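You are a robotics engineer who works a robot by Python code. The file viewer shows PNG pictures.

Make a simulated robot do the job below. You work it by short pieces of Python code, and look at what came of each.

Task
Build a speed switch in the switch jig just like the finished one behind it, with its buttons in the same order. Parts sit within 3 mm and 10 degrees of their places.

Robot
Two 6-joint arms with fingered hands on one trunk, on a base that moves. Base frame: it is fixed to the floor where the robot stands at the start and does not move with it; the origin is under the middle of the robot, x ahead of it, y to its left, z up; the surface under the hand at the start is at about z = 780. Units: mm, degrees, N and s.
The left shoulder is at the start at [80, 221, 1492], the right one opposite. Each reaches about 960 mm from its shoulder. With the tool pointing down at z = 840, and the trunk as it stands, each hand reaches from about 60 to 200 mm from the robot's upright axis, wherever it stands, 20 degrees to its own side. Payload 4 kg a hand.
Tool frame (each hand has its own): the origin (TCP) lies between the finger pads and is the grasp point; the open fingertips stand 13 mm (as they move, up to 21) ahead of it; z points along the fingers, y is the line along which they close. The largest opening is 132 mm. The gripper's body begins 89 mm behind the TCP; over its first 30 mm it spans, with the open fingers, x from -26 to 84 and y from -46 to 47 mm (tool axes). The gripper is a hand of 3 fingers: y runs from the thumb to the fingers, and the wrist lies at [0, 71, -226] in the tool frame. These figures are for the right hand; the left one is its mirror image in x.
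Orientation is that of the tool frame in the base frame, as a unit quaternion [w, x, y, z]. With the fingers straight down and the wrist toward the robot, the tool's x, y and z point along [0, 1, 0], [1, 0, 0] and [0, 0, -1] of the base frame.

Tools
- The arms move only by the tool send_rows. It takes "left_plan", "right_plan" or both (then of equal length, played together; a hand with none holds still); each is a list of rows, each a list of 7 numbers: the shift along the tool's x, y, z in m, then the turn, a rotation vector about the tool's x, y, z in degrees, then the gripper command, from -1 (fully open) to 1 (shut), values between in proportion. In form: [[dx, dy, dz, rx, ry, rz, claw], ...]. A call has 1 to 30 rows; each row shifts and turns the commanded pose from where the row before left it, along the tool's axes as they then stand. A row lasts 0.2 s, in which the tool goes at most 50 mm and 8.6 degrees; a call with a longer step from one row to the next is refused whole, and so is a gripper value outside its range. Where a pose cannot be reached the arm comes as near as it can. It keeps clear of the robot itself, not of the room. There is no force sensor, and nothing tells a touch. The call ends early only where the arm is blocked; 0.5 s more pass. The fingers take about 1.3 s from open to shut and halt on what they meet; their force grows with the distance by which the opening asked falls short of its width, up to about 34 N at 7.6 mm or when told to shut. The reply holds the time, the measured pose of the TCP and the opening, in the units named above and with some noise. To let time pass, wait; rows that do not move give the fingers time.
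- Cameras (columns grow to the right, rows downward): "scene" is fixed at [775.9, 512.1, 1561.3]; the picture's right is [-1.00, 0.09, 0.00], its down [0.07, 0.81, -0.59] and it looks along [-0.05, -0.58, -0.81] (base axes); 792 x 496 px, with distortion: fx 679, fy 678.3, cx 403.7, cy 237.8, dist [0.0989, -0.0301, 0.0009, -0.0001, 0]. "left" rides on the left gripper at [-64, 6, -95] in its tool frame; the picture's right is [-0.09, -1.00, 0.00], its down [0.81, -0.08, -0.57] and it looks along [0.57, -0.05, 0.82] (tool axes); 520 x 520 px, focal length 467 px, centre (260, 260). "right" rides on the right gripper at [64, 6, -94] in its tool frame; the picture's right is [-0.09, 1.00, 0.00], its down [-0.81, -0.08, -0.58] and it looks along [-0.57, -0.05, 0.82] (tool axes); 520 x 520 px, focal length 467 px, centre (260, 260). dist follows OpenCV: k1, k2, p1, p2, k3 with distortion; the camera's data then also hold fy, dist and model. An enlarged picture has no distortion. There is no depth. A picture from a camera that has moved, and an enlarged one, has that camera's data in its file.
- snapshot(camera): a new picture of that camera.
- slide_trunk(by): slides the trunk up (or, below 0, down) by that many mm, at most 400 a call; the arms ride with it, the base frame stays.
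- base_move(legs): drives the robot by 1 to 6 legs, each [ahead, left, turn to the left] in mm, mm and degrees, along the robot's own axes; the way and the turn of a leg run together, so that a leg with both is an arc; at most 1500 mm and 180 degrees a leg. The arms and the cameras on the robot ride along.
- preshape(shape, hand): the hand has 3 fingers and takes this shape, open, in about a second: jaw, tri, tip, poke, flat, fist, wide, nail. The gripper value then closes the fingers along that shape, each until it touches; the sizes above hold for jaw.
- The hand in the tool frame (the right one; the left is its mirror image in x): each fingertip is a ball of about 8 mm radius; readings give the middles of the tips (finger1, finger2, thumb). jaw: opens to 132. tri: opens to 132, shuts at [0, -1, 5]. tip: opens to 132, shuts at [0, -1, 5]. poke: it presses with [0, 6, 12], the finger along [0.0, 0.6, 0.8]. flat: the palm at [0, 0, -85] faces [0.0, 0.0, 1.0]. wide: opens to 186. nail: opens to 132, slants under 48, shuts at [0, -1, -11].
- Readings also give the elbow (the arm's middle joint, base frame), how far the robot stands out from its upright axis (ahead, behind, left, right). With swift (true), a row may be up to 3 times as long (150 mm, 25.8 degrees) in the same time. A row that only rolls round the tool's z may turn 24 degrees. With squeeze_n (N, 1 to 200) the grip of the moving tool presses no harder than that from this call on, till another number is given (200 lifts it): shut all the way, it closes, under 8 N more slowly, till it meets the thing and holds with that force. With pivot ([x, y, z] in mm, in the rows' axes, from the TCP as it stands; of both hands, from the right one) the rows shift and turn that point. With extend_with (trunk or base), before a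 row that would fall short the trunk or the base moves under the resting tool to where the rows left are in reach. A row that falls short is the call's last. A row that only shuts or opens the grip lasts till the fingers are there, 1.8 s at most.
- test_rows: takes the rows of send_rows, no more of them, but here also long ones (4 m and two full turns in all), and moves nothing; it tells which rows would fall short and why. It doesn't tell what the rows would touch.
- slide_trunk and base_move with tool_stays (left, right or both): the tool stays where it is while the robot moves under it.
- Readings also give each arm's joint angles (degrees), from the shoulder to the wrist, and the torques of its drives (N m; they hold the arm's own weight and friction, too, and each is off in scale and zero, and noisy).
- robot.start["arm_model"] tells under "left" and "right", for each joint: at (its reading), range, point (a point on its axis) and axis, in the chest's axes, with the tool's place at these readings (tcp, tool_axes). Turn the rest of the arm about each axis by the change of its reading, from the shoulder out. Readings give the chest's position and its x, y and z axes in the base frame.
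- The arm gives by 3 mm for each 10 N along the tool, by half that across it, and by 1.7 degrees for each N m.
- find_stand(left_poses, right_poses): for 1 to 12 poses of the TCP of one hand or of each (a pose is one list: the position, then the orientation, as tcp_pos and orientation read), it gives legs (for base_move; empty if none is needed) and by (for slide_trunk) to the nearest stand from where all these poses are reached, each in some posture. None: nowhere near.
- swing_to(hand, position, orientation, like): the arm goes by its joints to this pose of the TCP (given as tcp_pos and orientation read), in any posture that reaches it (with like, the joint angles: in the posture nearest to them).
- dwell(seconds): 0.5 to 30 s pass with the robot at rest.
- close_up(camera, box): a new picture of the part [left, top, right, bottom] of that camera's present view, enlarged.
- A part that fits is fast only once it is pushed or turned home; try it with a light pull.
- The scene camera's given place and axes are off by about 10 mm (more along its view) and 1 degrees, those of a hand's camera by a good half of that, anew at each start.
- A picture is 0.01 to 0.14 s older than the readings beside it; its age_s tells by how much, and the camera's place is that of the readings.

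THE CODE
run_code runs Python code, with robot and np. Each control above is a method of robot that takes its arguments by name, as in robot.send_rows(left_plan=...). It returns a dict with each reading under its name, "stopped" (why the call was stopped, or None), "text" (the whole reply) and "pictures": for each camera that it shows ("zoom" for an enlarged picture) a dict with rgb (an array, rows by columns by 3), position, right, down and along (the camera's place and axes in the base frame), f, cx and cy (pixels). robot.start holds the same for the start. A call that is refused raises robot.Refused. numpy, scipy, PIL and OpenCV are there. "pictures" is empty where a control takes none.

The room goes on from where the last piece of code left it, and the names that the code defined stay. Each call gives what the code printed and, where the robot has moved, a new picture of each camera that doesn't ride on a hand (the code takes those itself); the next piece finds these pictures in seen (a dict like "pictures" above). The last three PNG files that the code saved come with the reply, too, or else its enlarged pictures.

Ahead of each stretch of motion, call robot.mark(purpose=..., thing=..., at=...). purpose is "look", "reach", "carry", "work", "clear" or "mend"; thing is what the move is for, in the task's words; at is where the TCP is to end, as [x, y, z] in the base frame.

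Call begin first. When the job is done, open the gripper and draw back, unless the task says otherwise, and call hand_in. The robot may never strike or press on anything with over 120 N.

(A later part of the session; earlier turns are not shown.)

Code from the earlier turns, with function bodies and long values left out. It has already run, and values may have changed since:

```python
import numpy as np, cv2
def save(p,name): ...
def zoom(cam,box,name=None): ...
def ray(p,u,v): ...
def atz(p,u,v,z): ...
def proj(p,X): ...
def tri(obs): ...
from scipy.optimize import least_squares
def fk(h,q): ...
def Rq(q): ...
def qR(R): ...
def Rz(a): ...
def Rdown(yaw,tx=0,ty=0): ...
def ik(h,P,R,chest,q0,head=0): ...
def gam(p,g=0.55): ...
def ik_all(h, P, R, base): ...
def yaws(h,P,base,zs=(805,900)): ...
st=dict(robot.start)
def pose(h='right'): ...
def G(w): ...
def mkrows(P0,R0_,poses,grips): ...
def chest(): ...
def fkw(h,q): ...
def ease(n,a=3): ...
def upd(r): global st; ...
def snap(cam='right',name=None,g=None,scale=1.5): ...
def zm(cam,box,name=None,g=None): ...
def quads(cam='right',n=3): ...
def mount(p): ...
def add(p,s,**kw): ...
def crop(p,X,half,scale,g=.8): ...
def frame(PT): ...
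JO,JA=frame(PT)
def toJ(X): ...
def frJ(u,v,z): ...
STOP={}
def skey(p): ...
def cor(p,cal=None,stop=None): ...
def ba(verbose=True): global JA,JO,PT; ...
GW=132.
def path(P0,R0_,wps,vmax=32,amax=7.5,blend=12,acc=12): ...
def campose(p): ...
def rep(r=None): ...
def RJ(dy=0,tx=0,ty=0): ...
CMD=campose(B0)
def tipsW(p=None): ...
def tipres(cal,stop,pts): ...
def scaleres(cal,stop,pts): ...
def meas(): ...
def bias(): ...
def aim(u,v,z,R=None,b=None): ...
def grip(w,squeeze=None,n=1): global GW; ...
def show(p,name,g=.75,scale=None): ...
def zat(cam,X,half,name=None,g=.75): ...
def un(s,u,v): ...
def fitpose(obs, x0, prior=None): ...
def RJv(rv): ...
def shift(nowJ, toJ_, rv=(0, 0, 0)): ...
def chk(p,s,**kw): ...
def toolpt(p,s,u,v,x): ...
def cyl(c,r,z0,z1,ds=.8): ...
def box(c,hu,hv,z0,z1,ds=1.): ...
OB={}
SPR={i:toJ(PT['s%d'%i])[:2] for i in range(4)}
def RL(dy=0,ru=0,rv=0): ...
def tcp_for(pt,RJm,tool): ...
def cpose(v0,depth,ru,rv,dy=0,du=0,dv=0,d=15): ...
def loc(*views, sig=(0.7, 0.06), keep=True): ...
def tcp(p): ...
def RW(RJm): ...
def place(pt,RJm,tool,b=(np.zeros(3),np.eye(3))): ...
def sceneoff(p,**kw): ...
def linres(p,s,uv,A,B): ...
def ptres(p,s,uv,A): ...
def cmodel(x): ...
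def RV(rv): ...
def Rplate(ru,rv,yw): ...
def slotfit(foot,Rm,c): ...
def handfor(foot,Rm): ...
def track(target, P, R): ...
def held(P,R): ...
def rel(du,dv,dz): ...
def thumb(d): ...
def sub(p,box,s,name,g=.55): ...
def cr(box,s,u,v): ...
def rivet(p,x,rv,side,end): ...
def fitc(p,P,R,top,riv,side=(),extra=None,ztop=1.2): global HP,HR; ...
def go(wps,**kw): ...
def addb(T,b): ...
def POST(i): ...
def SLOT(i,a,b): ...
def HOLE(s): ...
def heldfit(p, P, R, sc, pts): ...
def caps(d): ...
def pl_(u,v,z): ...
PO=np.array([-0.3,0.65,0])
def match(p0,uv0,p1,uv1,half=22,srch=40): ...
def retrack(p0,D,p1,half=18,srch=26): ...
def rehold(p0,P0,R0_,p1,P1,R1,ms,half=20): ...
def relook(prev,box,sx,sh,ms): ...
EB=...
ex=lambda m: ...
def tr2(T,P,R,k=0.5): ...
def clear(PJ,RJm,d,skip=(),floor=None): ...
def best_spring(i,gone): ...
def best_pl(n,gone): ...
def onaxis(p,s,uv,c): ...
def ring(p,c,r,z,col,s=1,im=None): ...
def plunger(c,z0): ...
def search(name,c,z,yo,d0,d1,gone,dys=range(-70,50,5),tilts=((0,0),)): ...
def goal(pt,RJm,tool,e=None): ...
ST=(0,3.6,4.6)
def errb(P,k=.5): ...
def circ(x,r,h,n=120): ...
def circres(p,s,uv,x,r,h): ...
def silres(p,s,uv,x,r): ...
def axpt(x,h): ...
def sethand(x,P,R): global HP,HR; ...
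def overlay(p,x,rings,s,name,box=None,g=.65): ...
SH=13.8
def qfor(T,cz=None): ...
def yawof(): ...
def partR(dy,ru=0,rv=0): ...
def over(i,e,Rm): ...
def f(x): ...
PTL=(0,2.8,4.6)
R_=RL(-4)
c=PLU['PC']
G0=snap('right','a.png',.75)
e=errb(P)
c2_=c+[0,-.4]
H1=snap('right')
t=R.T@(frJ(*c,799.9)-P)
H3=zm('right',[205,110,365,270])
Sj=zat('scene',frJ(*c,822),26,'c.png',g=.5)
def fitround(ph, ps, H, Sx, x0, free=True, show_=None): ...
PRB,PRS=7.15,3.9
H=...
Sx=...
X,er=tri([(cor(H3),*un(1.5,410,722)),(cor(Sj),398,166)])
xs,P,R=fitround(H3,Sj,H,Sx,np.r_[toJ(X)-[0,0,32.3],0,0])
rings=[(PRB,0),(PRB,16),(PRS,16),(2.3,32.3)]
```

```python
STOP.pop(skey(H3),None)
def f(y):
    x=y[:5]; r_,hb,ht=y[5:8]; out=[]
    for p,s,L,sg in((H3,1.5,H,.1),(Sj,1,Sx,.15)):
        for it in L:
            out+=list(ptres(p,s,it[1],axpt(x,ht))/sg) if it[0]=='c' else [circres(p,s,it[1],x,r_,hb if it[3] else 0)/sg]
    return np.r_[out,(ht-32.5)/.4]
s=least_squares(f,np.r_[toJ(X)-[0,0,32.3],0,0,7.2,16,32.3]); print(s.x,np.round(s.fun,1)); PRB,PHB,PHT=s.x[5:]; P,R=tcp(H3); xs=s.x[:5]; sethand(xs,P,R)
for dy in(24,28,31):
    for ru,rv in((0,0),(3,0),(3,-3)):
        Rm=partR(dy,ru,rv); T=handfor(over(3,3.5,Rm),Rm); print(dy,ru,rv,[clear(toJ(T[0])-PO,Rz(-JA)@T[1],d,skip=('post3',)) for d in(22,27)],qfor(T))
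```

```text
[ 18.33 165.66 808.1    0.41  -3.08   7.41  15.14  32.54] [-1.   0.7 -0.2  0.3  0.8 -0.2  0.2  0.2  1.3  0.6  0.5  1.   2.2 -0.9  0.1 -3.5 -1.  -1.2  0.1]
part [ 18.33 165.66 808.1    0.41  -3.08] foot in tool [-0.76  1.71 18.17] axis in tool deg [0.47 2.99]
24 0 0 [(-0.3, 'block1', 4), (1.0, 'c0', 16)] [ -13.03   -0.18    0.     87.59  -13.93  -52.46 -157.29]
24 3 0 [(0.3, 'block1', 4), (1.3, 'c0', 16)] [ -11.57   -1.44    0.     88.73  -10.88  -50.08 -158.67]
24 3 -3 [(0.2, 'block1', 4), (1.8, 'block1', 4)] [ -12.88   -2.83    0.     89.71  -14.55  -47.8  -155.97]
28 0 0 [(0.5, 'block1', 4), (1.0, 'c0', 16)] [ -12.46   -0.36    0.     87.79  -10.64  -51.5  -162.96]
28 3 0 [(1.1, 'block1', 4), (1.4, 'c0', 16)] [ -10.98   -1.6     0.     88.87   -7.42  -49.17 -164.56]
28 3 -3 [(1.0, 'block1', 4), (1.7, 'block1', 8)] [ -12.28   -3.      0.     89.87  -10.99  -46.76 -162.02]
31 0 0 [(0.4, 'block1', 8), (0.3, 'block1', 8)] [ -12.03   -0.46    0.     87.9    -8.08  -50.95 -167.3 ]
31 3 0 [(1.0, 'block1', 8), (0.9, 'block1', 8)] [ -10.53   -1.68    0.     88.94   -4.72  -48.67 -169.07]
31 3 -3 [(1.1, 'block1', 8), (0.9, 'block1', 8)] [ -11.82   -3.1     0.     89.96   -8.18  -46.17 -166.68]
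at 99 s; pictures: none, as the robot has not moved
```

```python
Rm=partR(28,2,0)
T1=handfor(over(3,3.5,Rm)+[0,0,7.5],Rm); T0=handfor(over(3,3.5,Rm)+[0,4,24],Rm)
r=go([rel(0,-10,32),addb(T0,-EB),addb(T1,-EB)],vmax=28,blend=8,acc=9,extra=1)
Ja=zm('right',[130,0,430,300]); show(Ja,'a.png',scale=1.6); print(toJ(campose(Ja)[0]),toJ(T1[0]))
J2=zm('right',[205,110,365,270]); show(J2,'b.png',g=.5,scale=1)
Js2=zat('scene',frJ(2,42,832),24,'c.png',g=.5)
```

```text
t 101.7 tcpJ [  3.1   40.09 844.2 ] err [ 2.31 -2.75 -0.18] [-0.27 -0.11  0.21] w 6.3 tips [[12.1, 9.5, 5.6], [-12.2, 9.2, 5.2], [0.7, -12.4, 4.1]] q [-11.7, -2.1, 0.0, 91.4, -8.4, -52.1, -164.3] chest z 1491.5
[  2.93  39.78 844.9 ] [  2.58  42.85 843.18]
at 102 s; pictures: scene, a.png, b.png, c.png
```

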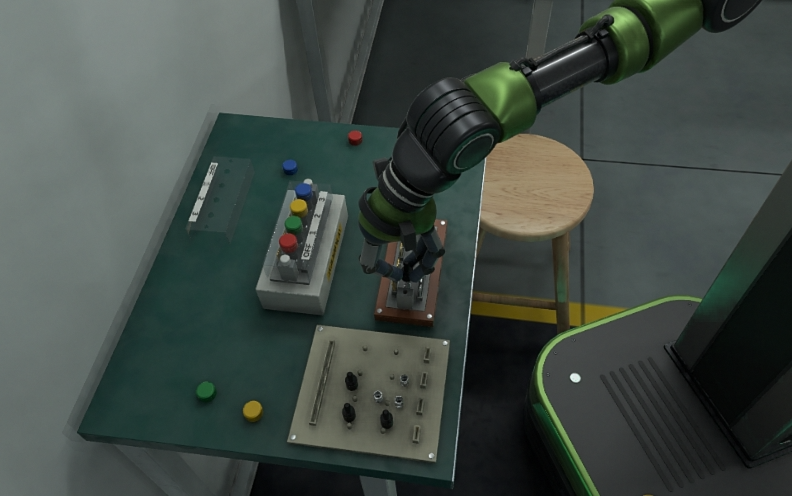

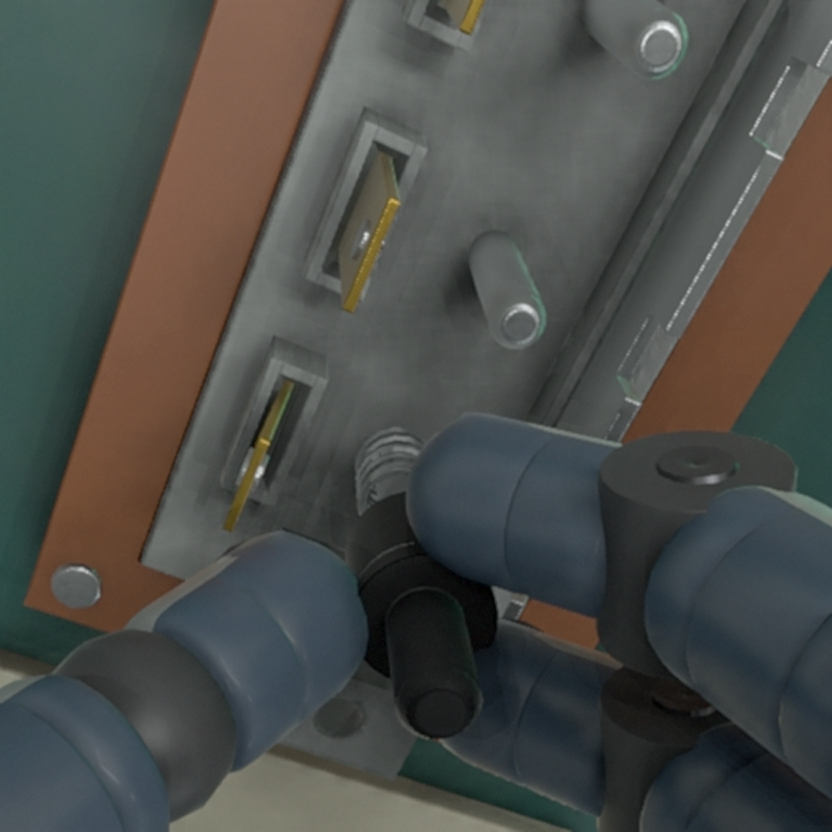

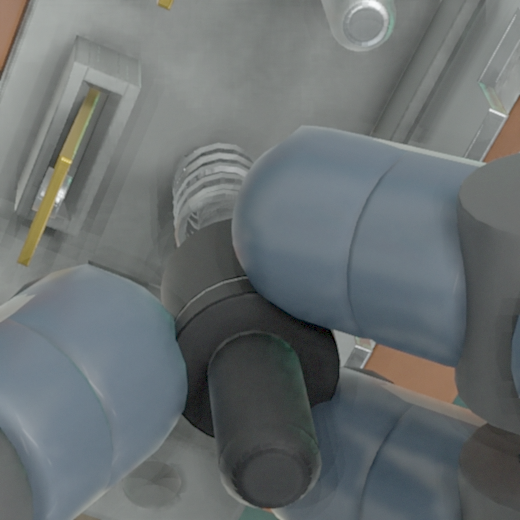

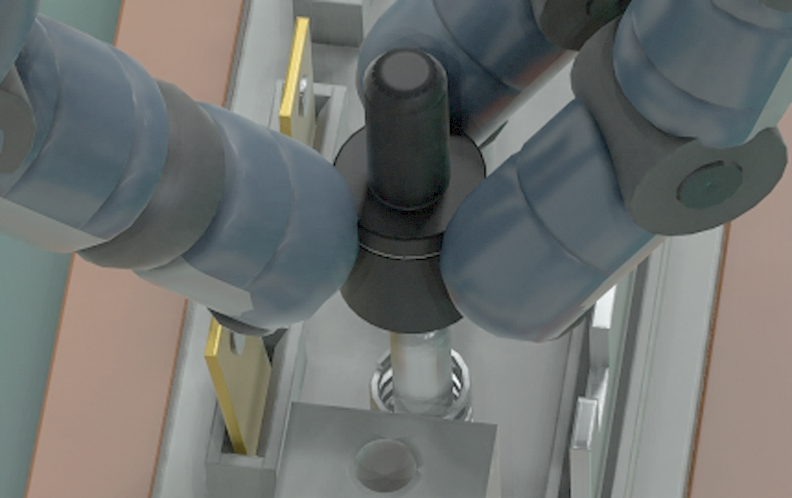

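```python
Dm={POST(2):(520,324),POST(1):(660,46),SLOT(2,1,-1):(364,120),SLOT(2,-1,-1):(428,148),SLOT(2,1,1):(305,278),SLOT(3,1,-1):(271,358),SLOT(3,-1,-1):(328,381),'Jfl':(76,586),HOLE(1):(340,718)}
P,R=loc((Ja,1.6,Dm),keep=False,sig=(.7,.1))
def heldx(P,R):
    foot,Rm_=held(P,R); ax=Rm_[:,2]; return np.r_[foot,np.degrees(-np.arcsin(ax[1])),np.degrees(np.arcsin(ax[0]))]
x0=heldx(P,R); print('held',x0)
H=[('c',(411,722),PHT)]+[('r',uv,PRB,0) for uv in((244,430),(270,368),(330,330))]+[('r',uv,PRB,PHB) for uv in((290,476),(360,441),(509,545),(497,597),(300,643))]
Sx=[('c',(405,70),PHT)]+[('r',uv,PRB,PHB) for uv in((335,165),(365,125),(480,150),(400,239))]+[('r',uv,PRB,0) for uv in((342,293),(370,322),(410,333),(450,323))]
xs,P,R=fitround(J2,Js2,H,Sx,x0,free=False); print('post',np.array(POST(3)),sceneoff(Js2,Hl=(385,465)))
ms=[np.array([0,0,PHT]),np.array([0,6,0.])]
V0=(Ja,list(Dm),Js2,P,R); Rm=partR(28,1.5,0)
print(Rz(-JA)@(P-CMD[0]))
r=go([tr2(handfor(np.array(POST(3))+[0,0,2.2],Rm),P,R,k=.6)],vmax=1.5,amax=1.5,acc=1.5,extra=1)
V1=relook(V0,[130,0,430,300],frJ(2,42,832),24,ms); P,R=V1[3:]; print(heldx(P,R)); show(V1[2],'c.png',g=.5)
```

```text
loc [ 0.33  0.96 -0.71 -0.01  0.01 -0.06] res [0.7 0.9 1.5 0.3 0.7 1.1 1.1 0.3 1.1] tcpJ [  3.09  40.8  844.19]
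held [  0.45  40.66 826.12   1.8    0.02]
res [-0.2  0.1 -0.6  0.3  0.9 -0.2 -0.2 -0.5  0.7  0.3  0.5 -0.2 -0.5  1.   0.2 -0.8  0.1  0.6  1.1  0.   0.8  0.2 -0.1  0.1 -0. ]
part [  0.72  40.59 826.55   2.22  -0.06] foot in tool [-0.58  1.69 17.71] axis in tool deg [0.81 3.26]
post [ -0.05  42.65 821.1 ] [[0.07 0.64 0.  ]]
[ 2.45 -1.97 -0.21]
t 102.5 tcpJ [  1.1  42.8 842.3] err [ 0.68 -1.14  0.59] [-0.02 -0.1   0.26] w 6.3 tips [[12.1, 9.5, 5.6], [-12.2, 9.2, 5.2], [0.7, -12.4, 4.1]] q [-12.3, -1.8, 0.0, 90.6, -9.3, -52.1, -163.5] chest z 1491.5
loc [ 0.17 -0.88 -0.17 -0.03 -0.01  0.01] res [0.2 0.2 0.1 0.2 0.2 0.1 0.3 0.2] tcpJ [  2.03  42.33 841.4 ]
slide [-0.1  -0.05 -0.01] res [-1.1  0.   1.4 -0.  -0.1 -0.2 -0. ] foot [ -0.4   41.81 823.86]
[ -0.4   41.81 823.86   1.63  -0.11]
at 103 s; pictures: scene, c.png
```

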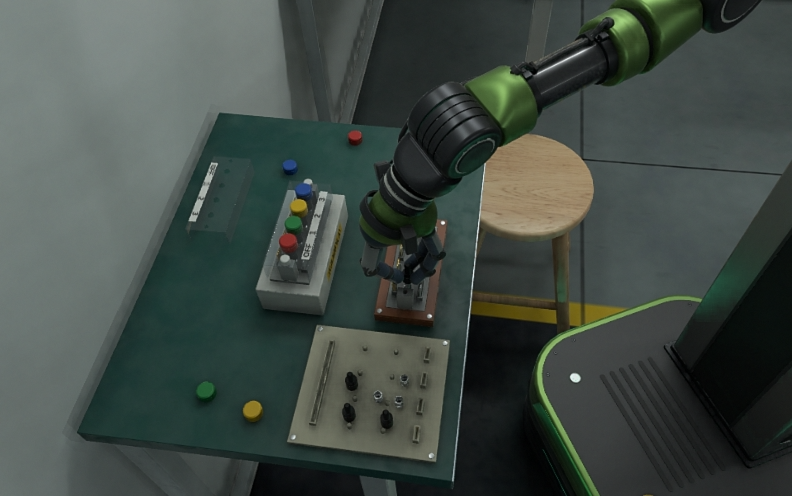

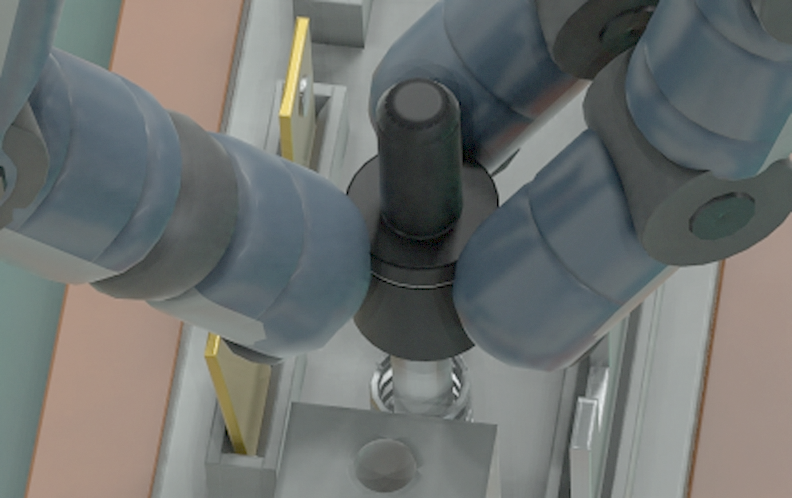

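```python
def down(P,R,tgt,k=.5,first=1.6):
    e0=Rz(-JA)@(P-CMD[0]); e=k*EB+(1-k)*e0; d=np.array(tgt)-held(P,R)[0]+e0-e; print('cmd',d)
    return go([rel(d[0],d[1],-first),rel(*d)],vmax=2.2,acc=2,blend=0,extra=1)
r=down(P,R,np.array(POST(3))+[0,0.1,-3.8],k=.4)
V2=relook(V1,[130,0,430,300],frJ(2,42,828),24,ms); P,R=V2[3:]; show(V2[2],'c.png',g=.5)
J3=zm('right',[205,110,365,270]); show(J3,'b.png',g=.5,scale=1); print('in-hand shift px',np.array(match(J2,(274,470),J3,(274,470),40,30)[0])-(274,470))
```

```text
cmd [ 0.3   0.27 -6.18]
t 103.6 tcpJ [  2.85  43.22 836.3 ] err [ 2.13 -0.99  0.76] [-0.01 -0.1   0.35] w 6.3 tips [[12.1, 9.5, 5.6], [-12.2, 9.2, 5.2], [0.7, -12.4, 4.1]] q [-12.3, -1.5, 0.0, 89.2, -9.5, -51.1, -163.3] chest z 1491.5
loc [-0.35 -0.12 -0.49 -0.02  0.01  0.  ] res [0.4 0.4 0.2 0.3 0.3 0.3 0.2 0.3 0.8] tcpJ [  2.94  43.48 835.31]
slide [-0.05  0.32  0.03] res [ 2.2  0.3 -3.8  0.  -0.1  1.6  0.2] foot [  0.19  42.88 817.77]
in-hand shift px [-0.18  0.29]
at 104 s; pictures: scene, c.png, b.png
```

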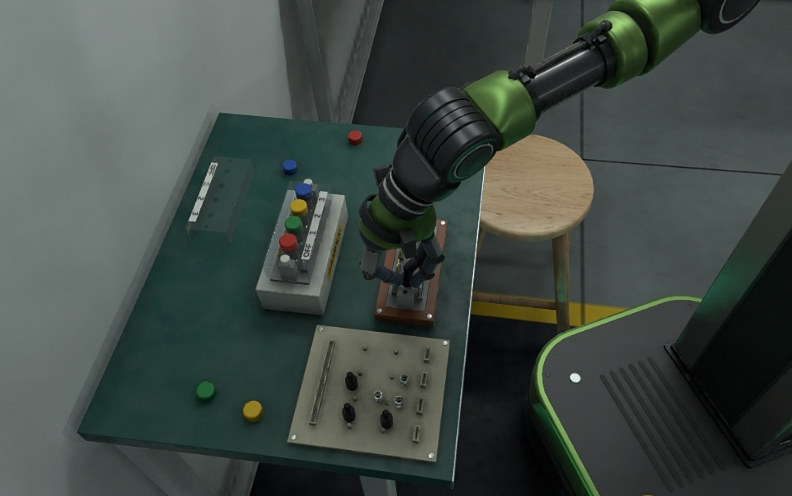

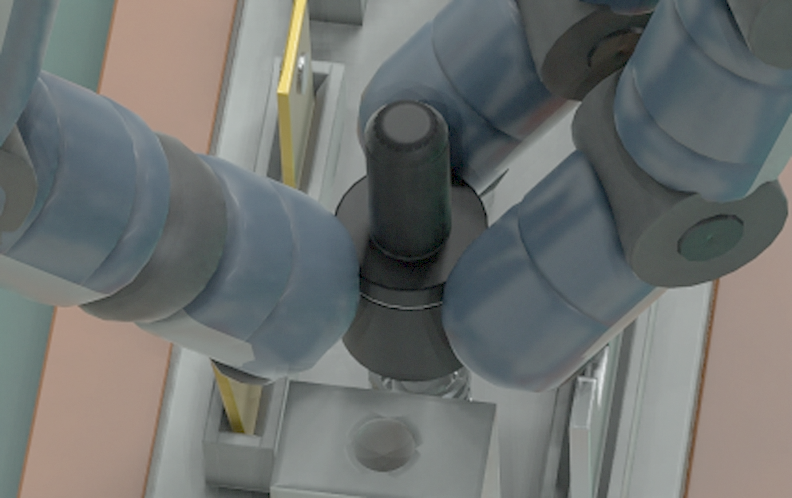

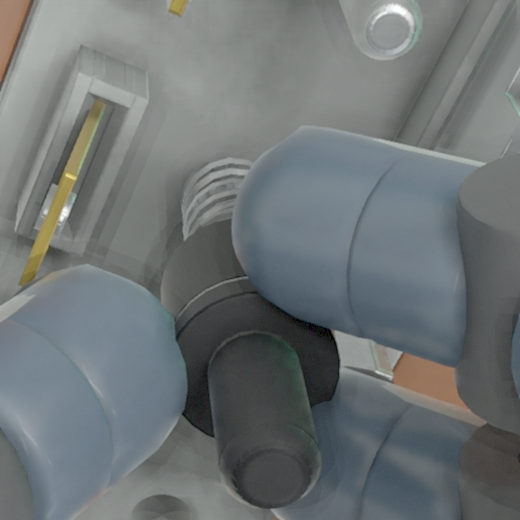

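```python
def release(w,n=3,d=(0,0,0)):
    global CMD,GW
    w0=max(st['right_grip_width']-2,GW); T=rel(*d); poses=[(CMD[0]+(T[0]-CMD[0])*min(1,(i+1)/n),CMD[1]) for i in range(n+1)]
    rows=mkrows(CMD[0],CMD[1],poses,[G(w0+(w-w0)*min(1,(i+1)/n)) for i in range(n+1)])
    r=upd(robot.send_rows(right_plan=rows)); CMD=T; GW=w; rep(r)
robot.mark(purpose='clear',thing='first plunger',at=[float(x) for x in CMD[0]+[0,0,25]])
release(12)
J3=zm('right',[205,110,365,270]); show(J3,'b.png',g=.5)
Js2=zat('scene',frJ(2,42,828),24,'c.png',g=.5)
```

```text
t 105.0 tcpJ [  3.34  43.34 835.8 ] err [ 2.61 -0.88  0.26] [-0.01 -0.1   0.35] w 11.2 tips [[12.4, 13.9, 4.7], [-11.2, 13.6, 5.0], [-0.7, -13.6, 4.0]] q [-12.3, -1.4, 0.0, 89.1, -9.5, -51.0, -163.4] chest z 1491.5
at 105 s; pictures: scene, b.png, c.png
```

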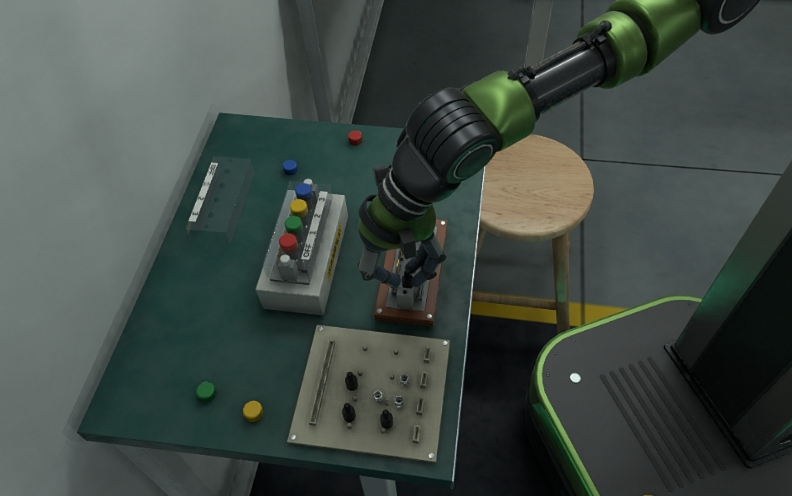

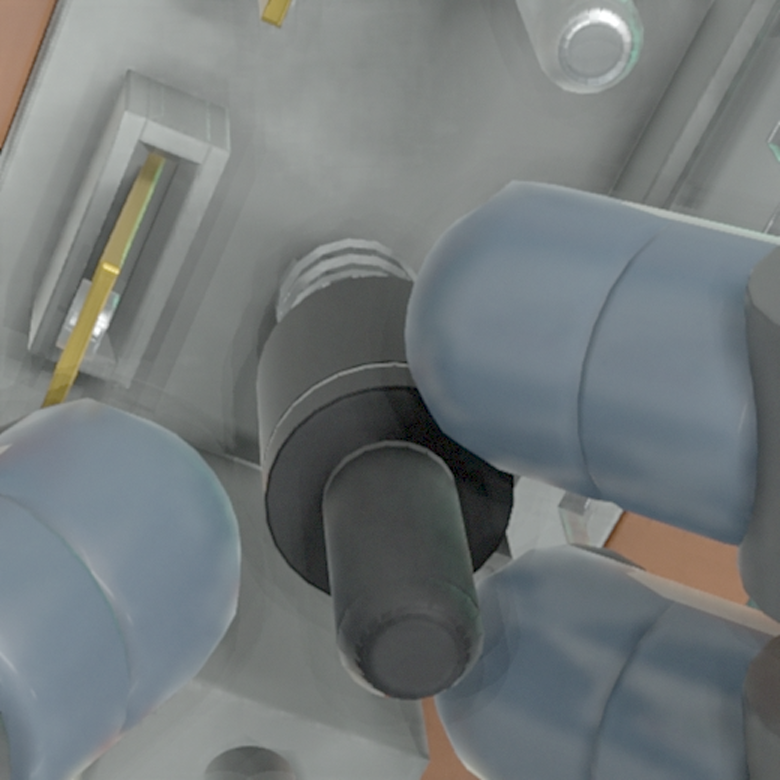

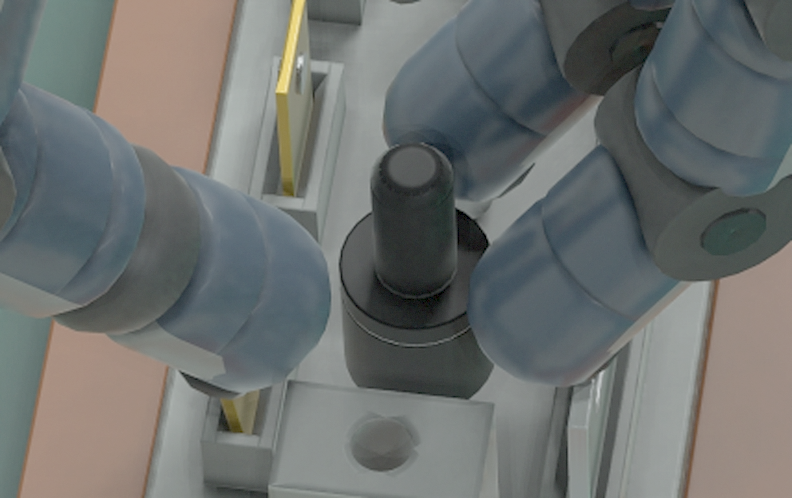

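```python
loc((J3,1.5,{POST(2):(596,50),SLOT(3,1,-1):(124,112),SLOT(3,-1,-1):(229,151)}),keep=False)
X,er=tri([(cor(J3),*un(1.5,412,655)),(cor(Js2),412,165)]); print('stem top',toJ(X),er)
OB['pl3']=plunger((0,42),810.7)
print(search('s1',SPR[1],798.2,3.6,24,16,(),dys=range(8,26,2)))
R_=RL(16); c=SPR[1]
robot.mark(purpose='reach',thing='second spring',at=[float(x) for x in goal([*c,798.2],R_,ST,np.zeros(3))[0]])
r=go([rel(0,0,31),goal([c[0],c[1]-14,852],R_,ST),goal([*c,830],R_,ST),goal([*c,811],R_,ST)],w=8,wspan=(.3,.6),vmax=28,blend=7,extra=2)
G0=snap('right','a.png',.75); print(toJ(campose(G0)[0]))
Sj=zat('scene',frJ(*c,800),30,'c.png')
```

```text
loc [-0.58 -0.21 -0.65 -0.01  0.01  0.  ] res [1.  1.1 0.4] tcpJ [  3.24  43.49 834.77]
stem top [  0.01  42.01 843.18] [0.01, 0.01]
[(1.6, 14, (0, 0), (5.2, 's2'), (1.6, 'peg1_3')), (1.5, 16, (0, 0), (5.6, 's2'), (1.5, 'ts1'))]
t 107.3 tcpJ [ -9.98 167.91 815.6 ] err [ 1.7  -1.02 -1.2 ] [-0.1   0.06 -0.27] w 7.5 tips [[11.9, 12.2, 5.0], [-12.5, 11.4, 5.3], [0.1, -12.8, 3.4]] q [-27.8, 13.5, 0.0, 66.9, -32.0, -52.6, -125.8] chest z 1491.5
[ -9.04 169.58 815.66]
at 107 s; pictures: scene, a.png, c.png
```

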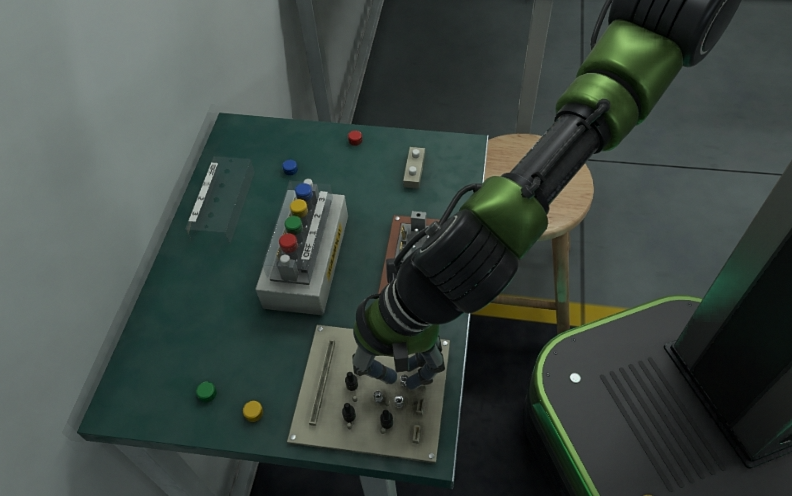

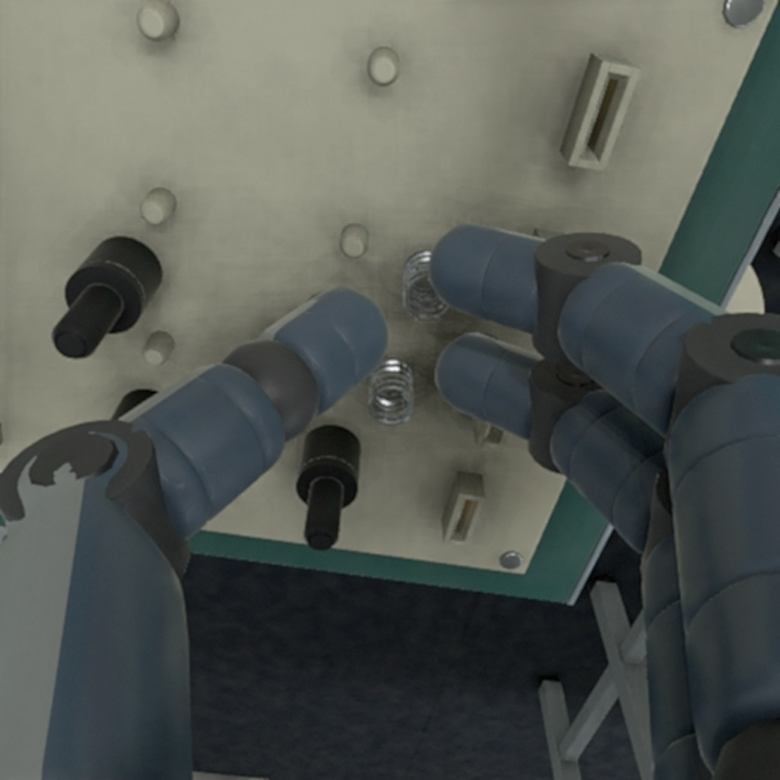

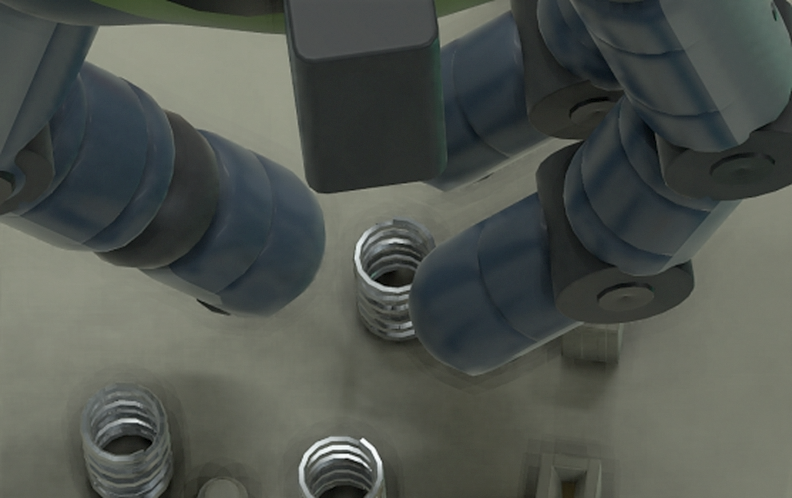

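```python
def pickround(G0,D,c,z,R_,tool,tol=(0.8,1.2),sq=2,lift=16,thing='',at=None,zt=(-.9,.9)):
    P,R=loc((G0,1.5,D)); e=errb(P,.4)
    go([goal([*c,z+7],R_,tool,e),goal([*c,z],R_,tool,e)],vmax=4,acc=3,blend=2,extra=1)
    for it in range(3):
        H1=snap('right'); P,R=loc((H1,1,retrack(G0,list(D),H1,10,14)),keep=False); t=R.T@(frJ(*c,z)-P)-np.array(tool); print('off in tool',t)
        if abs(t[0])<tol[0] and abs(t[1])<tol[1] and zt[0]<t[2]<zt[1]: break
        if it==2: print('not centred'); return False
        go([rel(*(Rz(-JA)@R@t*.75))],vmax=1,acc=1,extra=1,quiet=True)
    grip(0,squeeze=sq)
    robot.mark(purpose='carry',thing=thing,at=[float(x) for x in at])
    go([rel(0,0,lift)],vmax=8,acc=4); return True
print(toJ(atz(cor(Sj),396,254,799.3)),toJ(atz(cor(Sj),124,416,799.3)),toJ(atz(cor(Sj),341,470,799.3)))
c=toJ(atz(cor(Sj),396,254,799.3))[:2]
D=dict(g0=(155,24),g1=(383,70),g2=(353,245),pegA=(155,211),PA=(71,343),PD=(320,540),Knl=(511,560),s2=(390,408))
ok=pickround(G0,D,c,798.0,R_,ST,thing='second spring',at=frJ(0,-42,834))
H3=zm('right',[215,130,345,260]); show(H3,'b.png',g=.6)
Sj=zat('scene',frJ(*c,812),18,'c.png',g=.6)
```

```text
[-13.37 168.12 799.3 ] [ 15.12 192.35 799.3 ] [-10.94 195.59 799.3 ]
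loc [-0.87 -0.14 -0.86 -0.01  0.01  0.01] res [0.6 0.2 0.3 0.7 0.8 1.1 1.1 1.5] tcpJ [ -9.87 169.23 814.79]
err [ 1.81  0.3  -2.01]
t 108.6 tcpJ [-10.2  168.78 802.7 ] err [ 1.52 -0.15 -1.59] [ 0.    0.   -0.27] w 7.5 tips [[11.9, 12.2, 5.0], [-12.5, 11.4, 5.3], [0.1, -12.8, 3.4]] q [-27.8, 14.1, 0.0, 63.9, -33.0, -50.5, -124.1] chest z 1492.7
loc [-0.33  0.2  -0.45  0.01  0.02 -0.02] res [0.4 0.2 0.4 0.7 0.5 0.4 1.4] tcpJ [-10.25 168.48 801.92]
off in tool [-0.51 -0.5  -0.68]
t 109.5 tcpJ [-10.73 168.86 802.8 ] err [ 0.98 -0.07 -1.49] [-0.2   0.12 -0.1 ] w 0.3 tips [[12.0, 8.3, 5.6], [-12.0, 5.7, 5.3], [-0.9, -8.4, 4.0]] q [-27.9, 14.0, 0.0, 64.0, -33.0, -50.6, -124.1] chest z 1492.7
t 110.7 tcpJ [-10.01 167.59 819.8 ] err [ 1.7  -1.34 -0.49] [-0.1   0.06 -0.1 ] w 0.3 tips [[12.4, 9.4, 4.6], [-12.0, 5.7, 5.3], [-0.9, -8.4, 4.0]] q [-27.9, 13.1, 0.0, 68.3, -31.6, -53.4, -126.4] chest z 1492.7
at 111 s; pictures: scene, b.png, c.png
```

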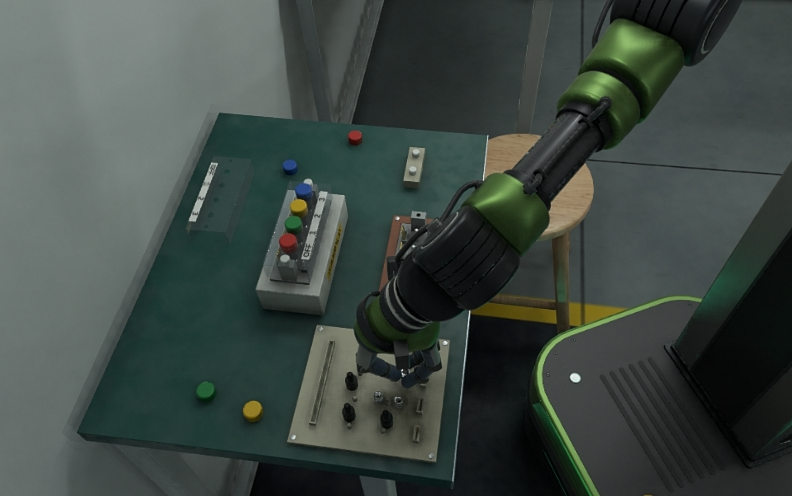

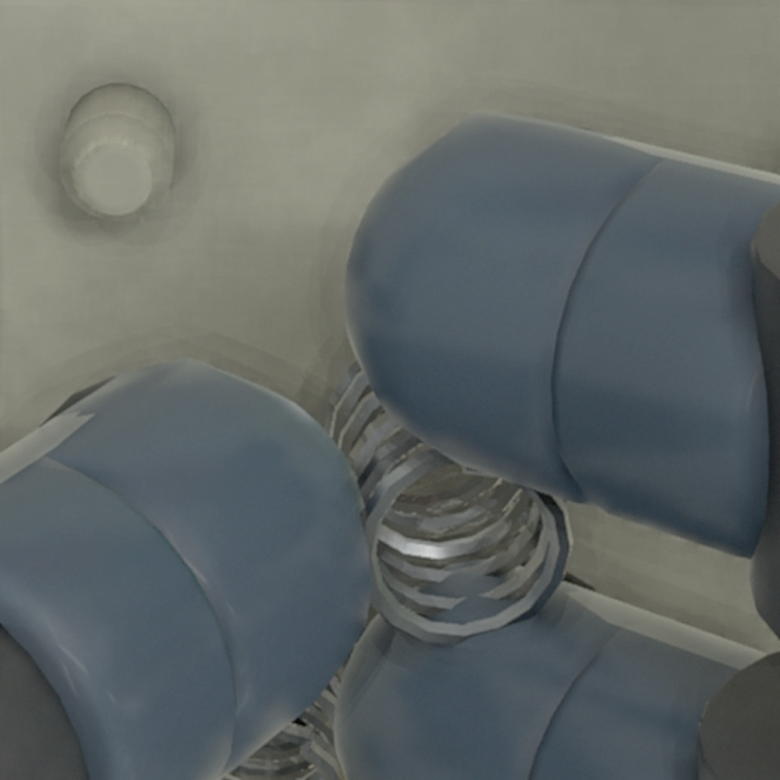

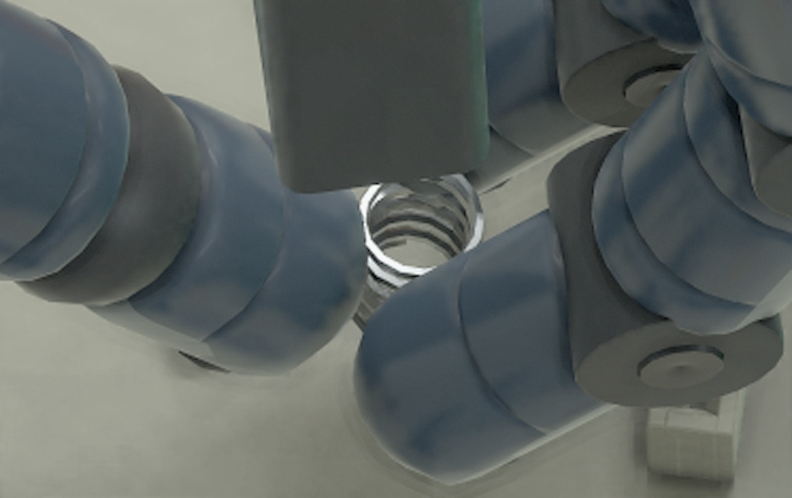

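```python
loc((H3,1.5,dict(g2=(113,180))),keep=False); P,R=tcp(H3)
SRO=4.85
H=[('r',uv,SRO,SH) for uv in((365,540),(400,632),(450,645),(520,620),(571,535),(420,462))]+[('r',uv,SRO,0.3) for uv in((331,420),(345,385),(358,365))]
Sx=[('r',uv,SRO,SH) for uv in((361,215),(372,255),(420,276),(484,215),(465,176),(375,185))]+[('r',uv,SRO,0.3) for uv in((353,312),(362,332))]+[('r',(420,236),4.0,0)]
xs,P,R=fitround(H3,Sj,H,Sx,np.r_[toJ(P+R@[0,4.5,16.4]),0,-3],free=False); Hs=H
overlay(H3,xs,[(SRO,SH),(SRO,0)],3,'a.png',box=(190,220,430,470)); overlay(Sj,xs,[(SRO,SH),(SRO,0),(4,0)],3.5,'b.png',box=(320,150,530,370))
del OB['s1']
for dy in(-20,-30,-40):
    for ru,rv in((-6,0),(-10,0),(-13,-2)):
        Rm=partR(dy,ru,rv); T=handfor(over(0,3.3,Rm),Rm); print(dy,ru,rv,[clear(toJ(T[0])-PO,Rz(-JA)@T[1],d,skip=('post0',)) for d in(16,21)],qfor(T))
```

```text
loc [-0.17 -0.53 -0.2  -0.01  0.    0.  ] res [0.2] tcpJ [-10.53 168.72 818.43]
res [-0.4  1.5  0.7 -2.2  1.1  5.   0.4 -1.  -0.  -0.3  1.4 -0.1 -0.4  0.9 -1.5  0.   1.4  7.9  0.1  0.1 -0.   0.2 -0.3]
part [-14.17 167.61 802.51   1.56  -5.34] foot in tool [ 0.04  3.86 15.91] axis in tool deg [0.2  5.47]
-20 -6 0 [(-2.9, 'block-1', 0), (-2.0, 'block-1', 0)] [  -9.74   -0.91    0.     87.66  -35.29  -73.33 -116.95]
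-20 -10 0 [(-2.1, 'block-1', 0), (-1.2, 'block-1', 0)] [ -11.69    0.83    0.     85.13  -38.42  -76.02 -116.27]
-20 -13 -2 [(-1.5, 'block-1', 0), (-0.7, 'block-1', 0)] [ -13.87    1.26    0.     83.81  -42.28  -77.2  -114.24]
-30 -6 0 [(-1.8, 'block-1', 0), (-0.6, 'c1', 15)] [ -10.23    0.17    0.     86.34  -37.58  -78.7  -107.65]
-30 -10 0 [(-1.1, 'block-1', 0), (-0.3, 'c1', 15)] [ -12.12    1.95    0.     83.65  -40.61  -81.32 -107.06]
-30 -13 -2 [(-0.6, 'block-1', 0), (0.6, 'c1', 15)] [ -14.25    2.41    0.     82.24  -44.25  -82.53 -105.1 ]
-40 -6 0 [(-1.8, 'block-1', 8), (-2.8, 'block-1', 8)] [-10.51   1.33   0.    84.92 -38.91 -84.23 -98.84]
-40 -10 0 [(-1.1, 'block-1', 8), (-2.1, 'block-1', 8)] [-12.35   3.14   0.    82.08 -41.85 -86.75 -98.28]
-40 -13 -2 [(-0.4, 'block-1', 8), (-1.4, 'block-1', 8)] [-14.44   3.63   0.    80.61 -45.3  -87.97 -96.36]
at 111 s; pictures: a.png, b.png
```

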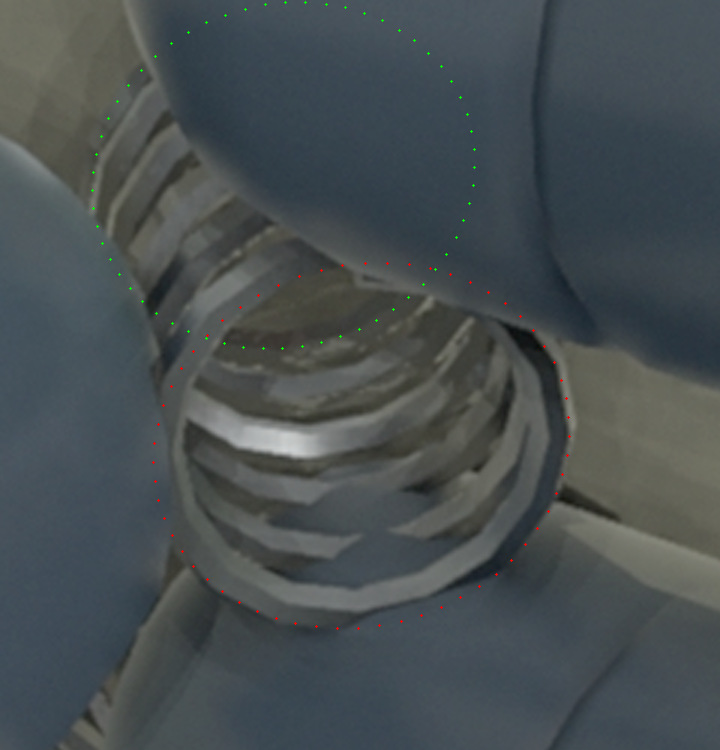

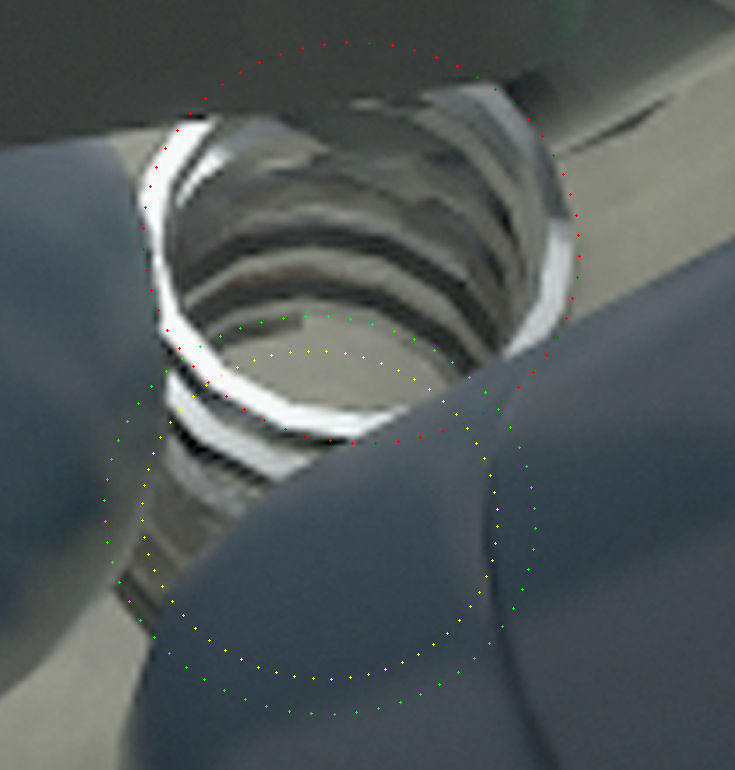

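```python
Rm=partR(-32,-14,-2); T=handfor(over(0,3.2,Rm),Rm); print([clear(toJ(T[0])-PO,Rz(-JA)@T[1],d,skip=('post0',)) for d in(16,21)])
T1=handfor(over(0,3.2,Rm)+[0,0,7.5],Rm); T0=handfor(over(0,3.2,Rm)+[0,8,38],Rm)
r=go([rel(3,-14,54),addb(T0,-EB),addb(T1,-EB)],vmax=34,blend=10,acc=9,extra=2)
Ja=snap('right','a.png',.75,1.7); print(toJ(campose(Ja)[0]),toJ(T1[0]))
J2=zm('right',[215,130,345,260]); show(J2,'b.png',g=.6,scale=1)
Js2=zat('scene',frJ(3,-38,826),24,'c.png',g=.6)
```

```text
[(-0.1, 'block-1', 0), (0.8, 'block-1', 8)]
t 113.8 tcpJ [  3.74 -43.2  842.5 ] err [ 1.93 -2.16 -0.03] [-0.29  0.14  0.09] w 0.3 tips [[12.4, 9.4, 4.6], [-11.9, 5.9, 5.3], [-0.9, -8.4, 4.0]] q [-14.8, 2.2, 0.0, 84.2, -45.0, -86.0, -104.9] chest z 1492.3
[  2.7  -42.1  840.56] [  3.61 -41.04 841.33]
at 114 s; pictures: scene, a.png, b.png, c.png
```

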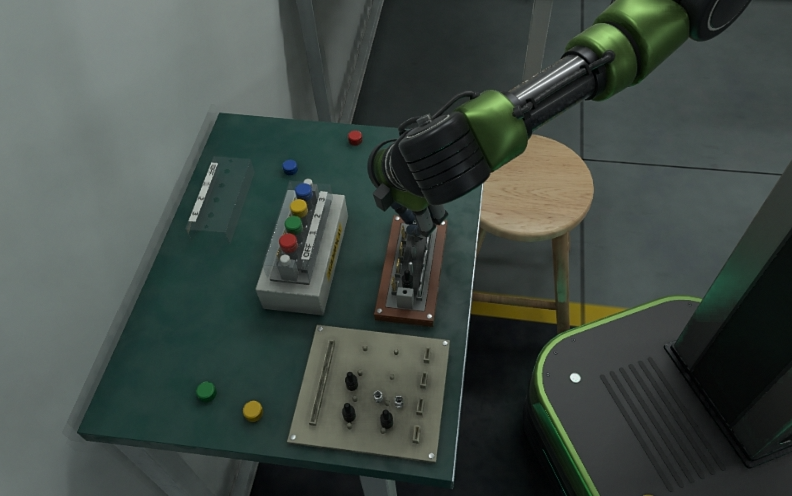

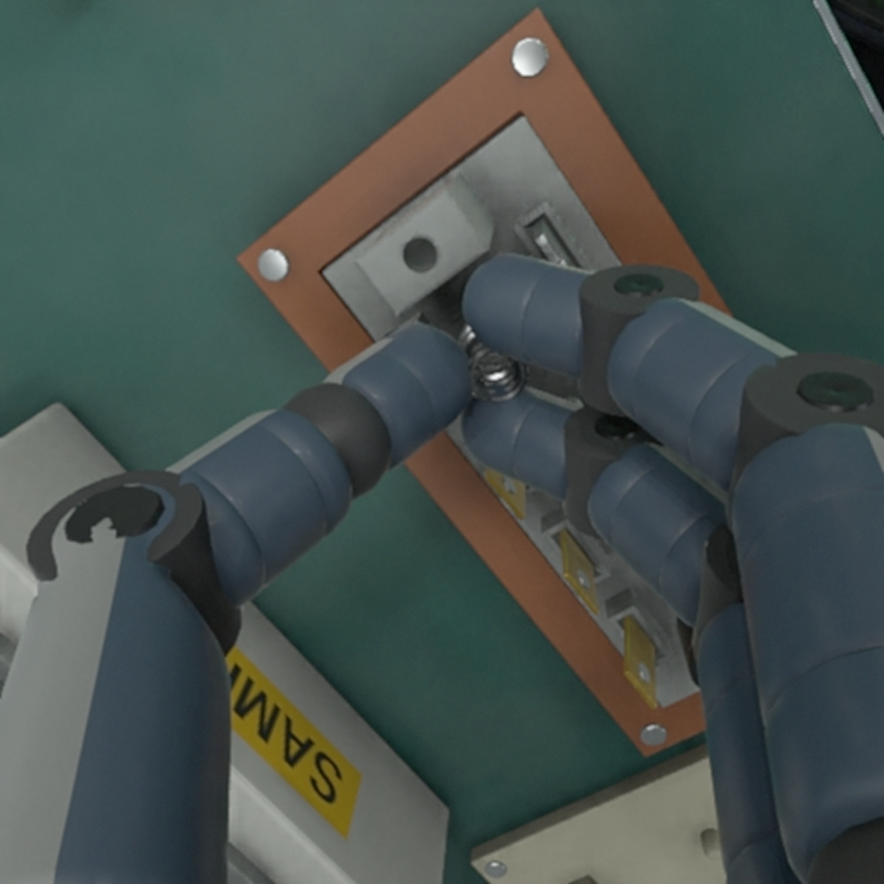

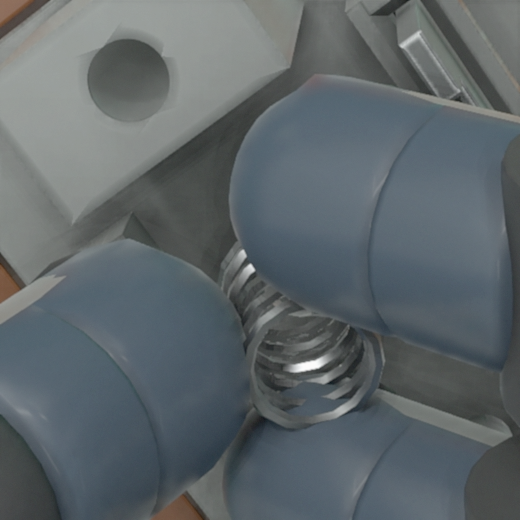

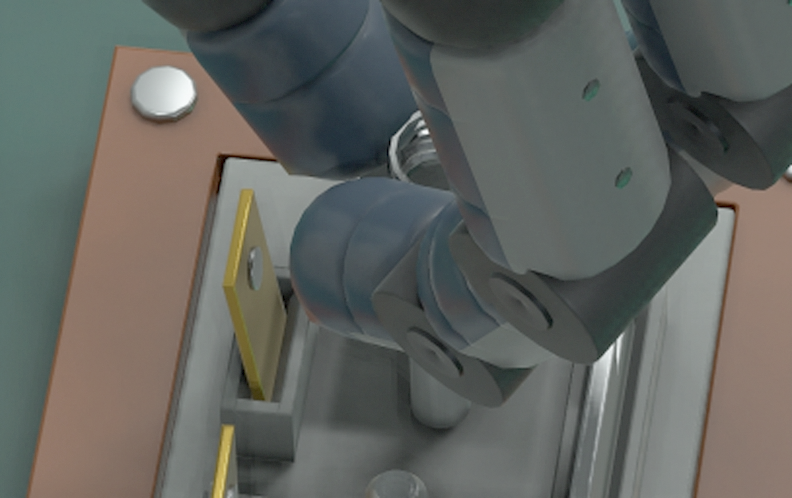

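```python
Dm={'Jnr':(530,57),'Jfr':(273,266),HOLE(-1):(419,255),'Jfl':(653,735),'Kfr':(495,869)}
P,R=loc((Ja,1.7,Dm),(J2,1,{HOLE(-1):(128,80),pl_(10,-57,827.7):(73,222),pl_(-10,-57,827.7):(291,63)}),keep=False,sig=(.7,.1))
x0=heldx(P,R); print('held',x0,'scene res',[round(circres(Js2,1,uv,x0,SRO,SH),2) for uv in((389,160),(398,132),(418,113),(397,178))],'post',np.array(POST(0)),toJ(atz(cor(Js2),397,487,821.1)))
print('in-hand shift px',np.array(match(H3,(310,365),J2,(310,365),45,30)[0])-(310,365),Rz(-JA)@(P-CMD[0]))
def relook2(prev,sx,sh,ms):
    pa,D,ps,P0,R0_=prev
    na=snap('right'); P,R=loc((na,1,retrack(pa,D,na,10,14)),keep=False,sig=(.7,.1))
    ns=zat('scene',sx,sh); pts=rehold(ps,P0,R0_,ns,P,R,ms)
    if pts: P,R=heldfit(na,P,R,ns,pts)
    else: print('no scene match; foot',held(P,R)[0])
    return (na,D,ns,P,R)
ms=[held(P,R)[1].T@(toJ(atz(cor(Js2),395,160,838))-x0[:3])]
V0=(Ja,list(Dm),Js2,P,R)
tg=over(0,3.2,Rm); print('to go',tg-x0[:3])
```

```text
loc [ 0.78 -0.11  0.59 -0.07 -0.   -0.01] res [1.3 1.8 1.  0.2 0.4 0.6 1.5 1. ] tcpJ [  3.52 -42.15 841.12]
held [ -0.55 -43.33 825.31 -14.32  -1.94] scene res [np.float64(-0.16), np.float64(-0.13), np.float64(0.23), np.float64(-0.43)] post [ -0.55 -41.35 821.1 ] [ -0.34 -13.53 821.1 ]
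in-hand shift px [22.7  -1.64] [ 1.71 -1.11 -1.4 ]
to go [ 0.11  1.2  -7.31]
at 114 s; pictures: none, as the robot has not moved
```

```python
r=down(P,R,tg,k=.5,first=2.2)
V1=relook2(V0,frJ(3,-38,822),24,ms); P,R=V1[3:]; print(heldx(P,R),tg); show(V1[2],'c.png',g=.6)
J3=zm('right',[215,130,345,260]); show(J3,'b.png',g=.6,scale=1)
```

```text
cmd [ 0.06  0.65 -7.41]
t 115.0 tcpJ [  3.46 -42.03 834.6 ] err [ 1.58 -1.64 -0.52] [-0.29  0.14  0.09] w 0.3 tips [[12.4, 9.4, 4.6], [-11.9, 5.9, 5.3], [-0.9, -8.4, 4.0]] q [-14.9, 2.5, 0.0, 82.5, -45.0, -85.1, -103.9] chest z 1492.3
loc [ 1.53 -0.12 -0.58 -0.06 -0.01  0.01] res [0.4 0.4 0.8 1. ] tcpJ [  3.55 -41.07 833.92]
slide [ 0.01  0.13 -0.07] res [-0.7 -0.3  0.   0.7 -0.3] foot [ -0.72 -42.22 818.07]
[ -0.72 -42.22 818.07 -14.33  -1.72] [ -0.44 -42.12 818.  ]
at 115 s; pictures: scene, c.png, b.png
```

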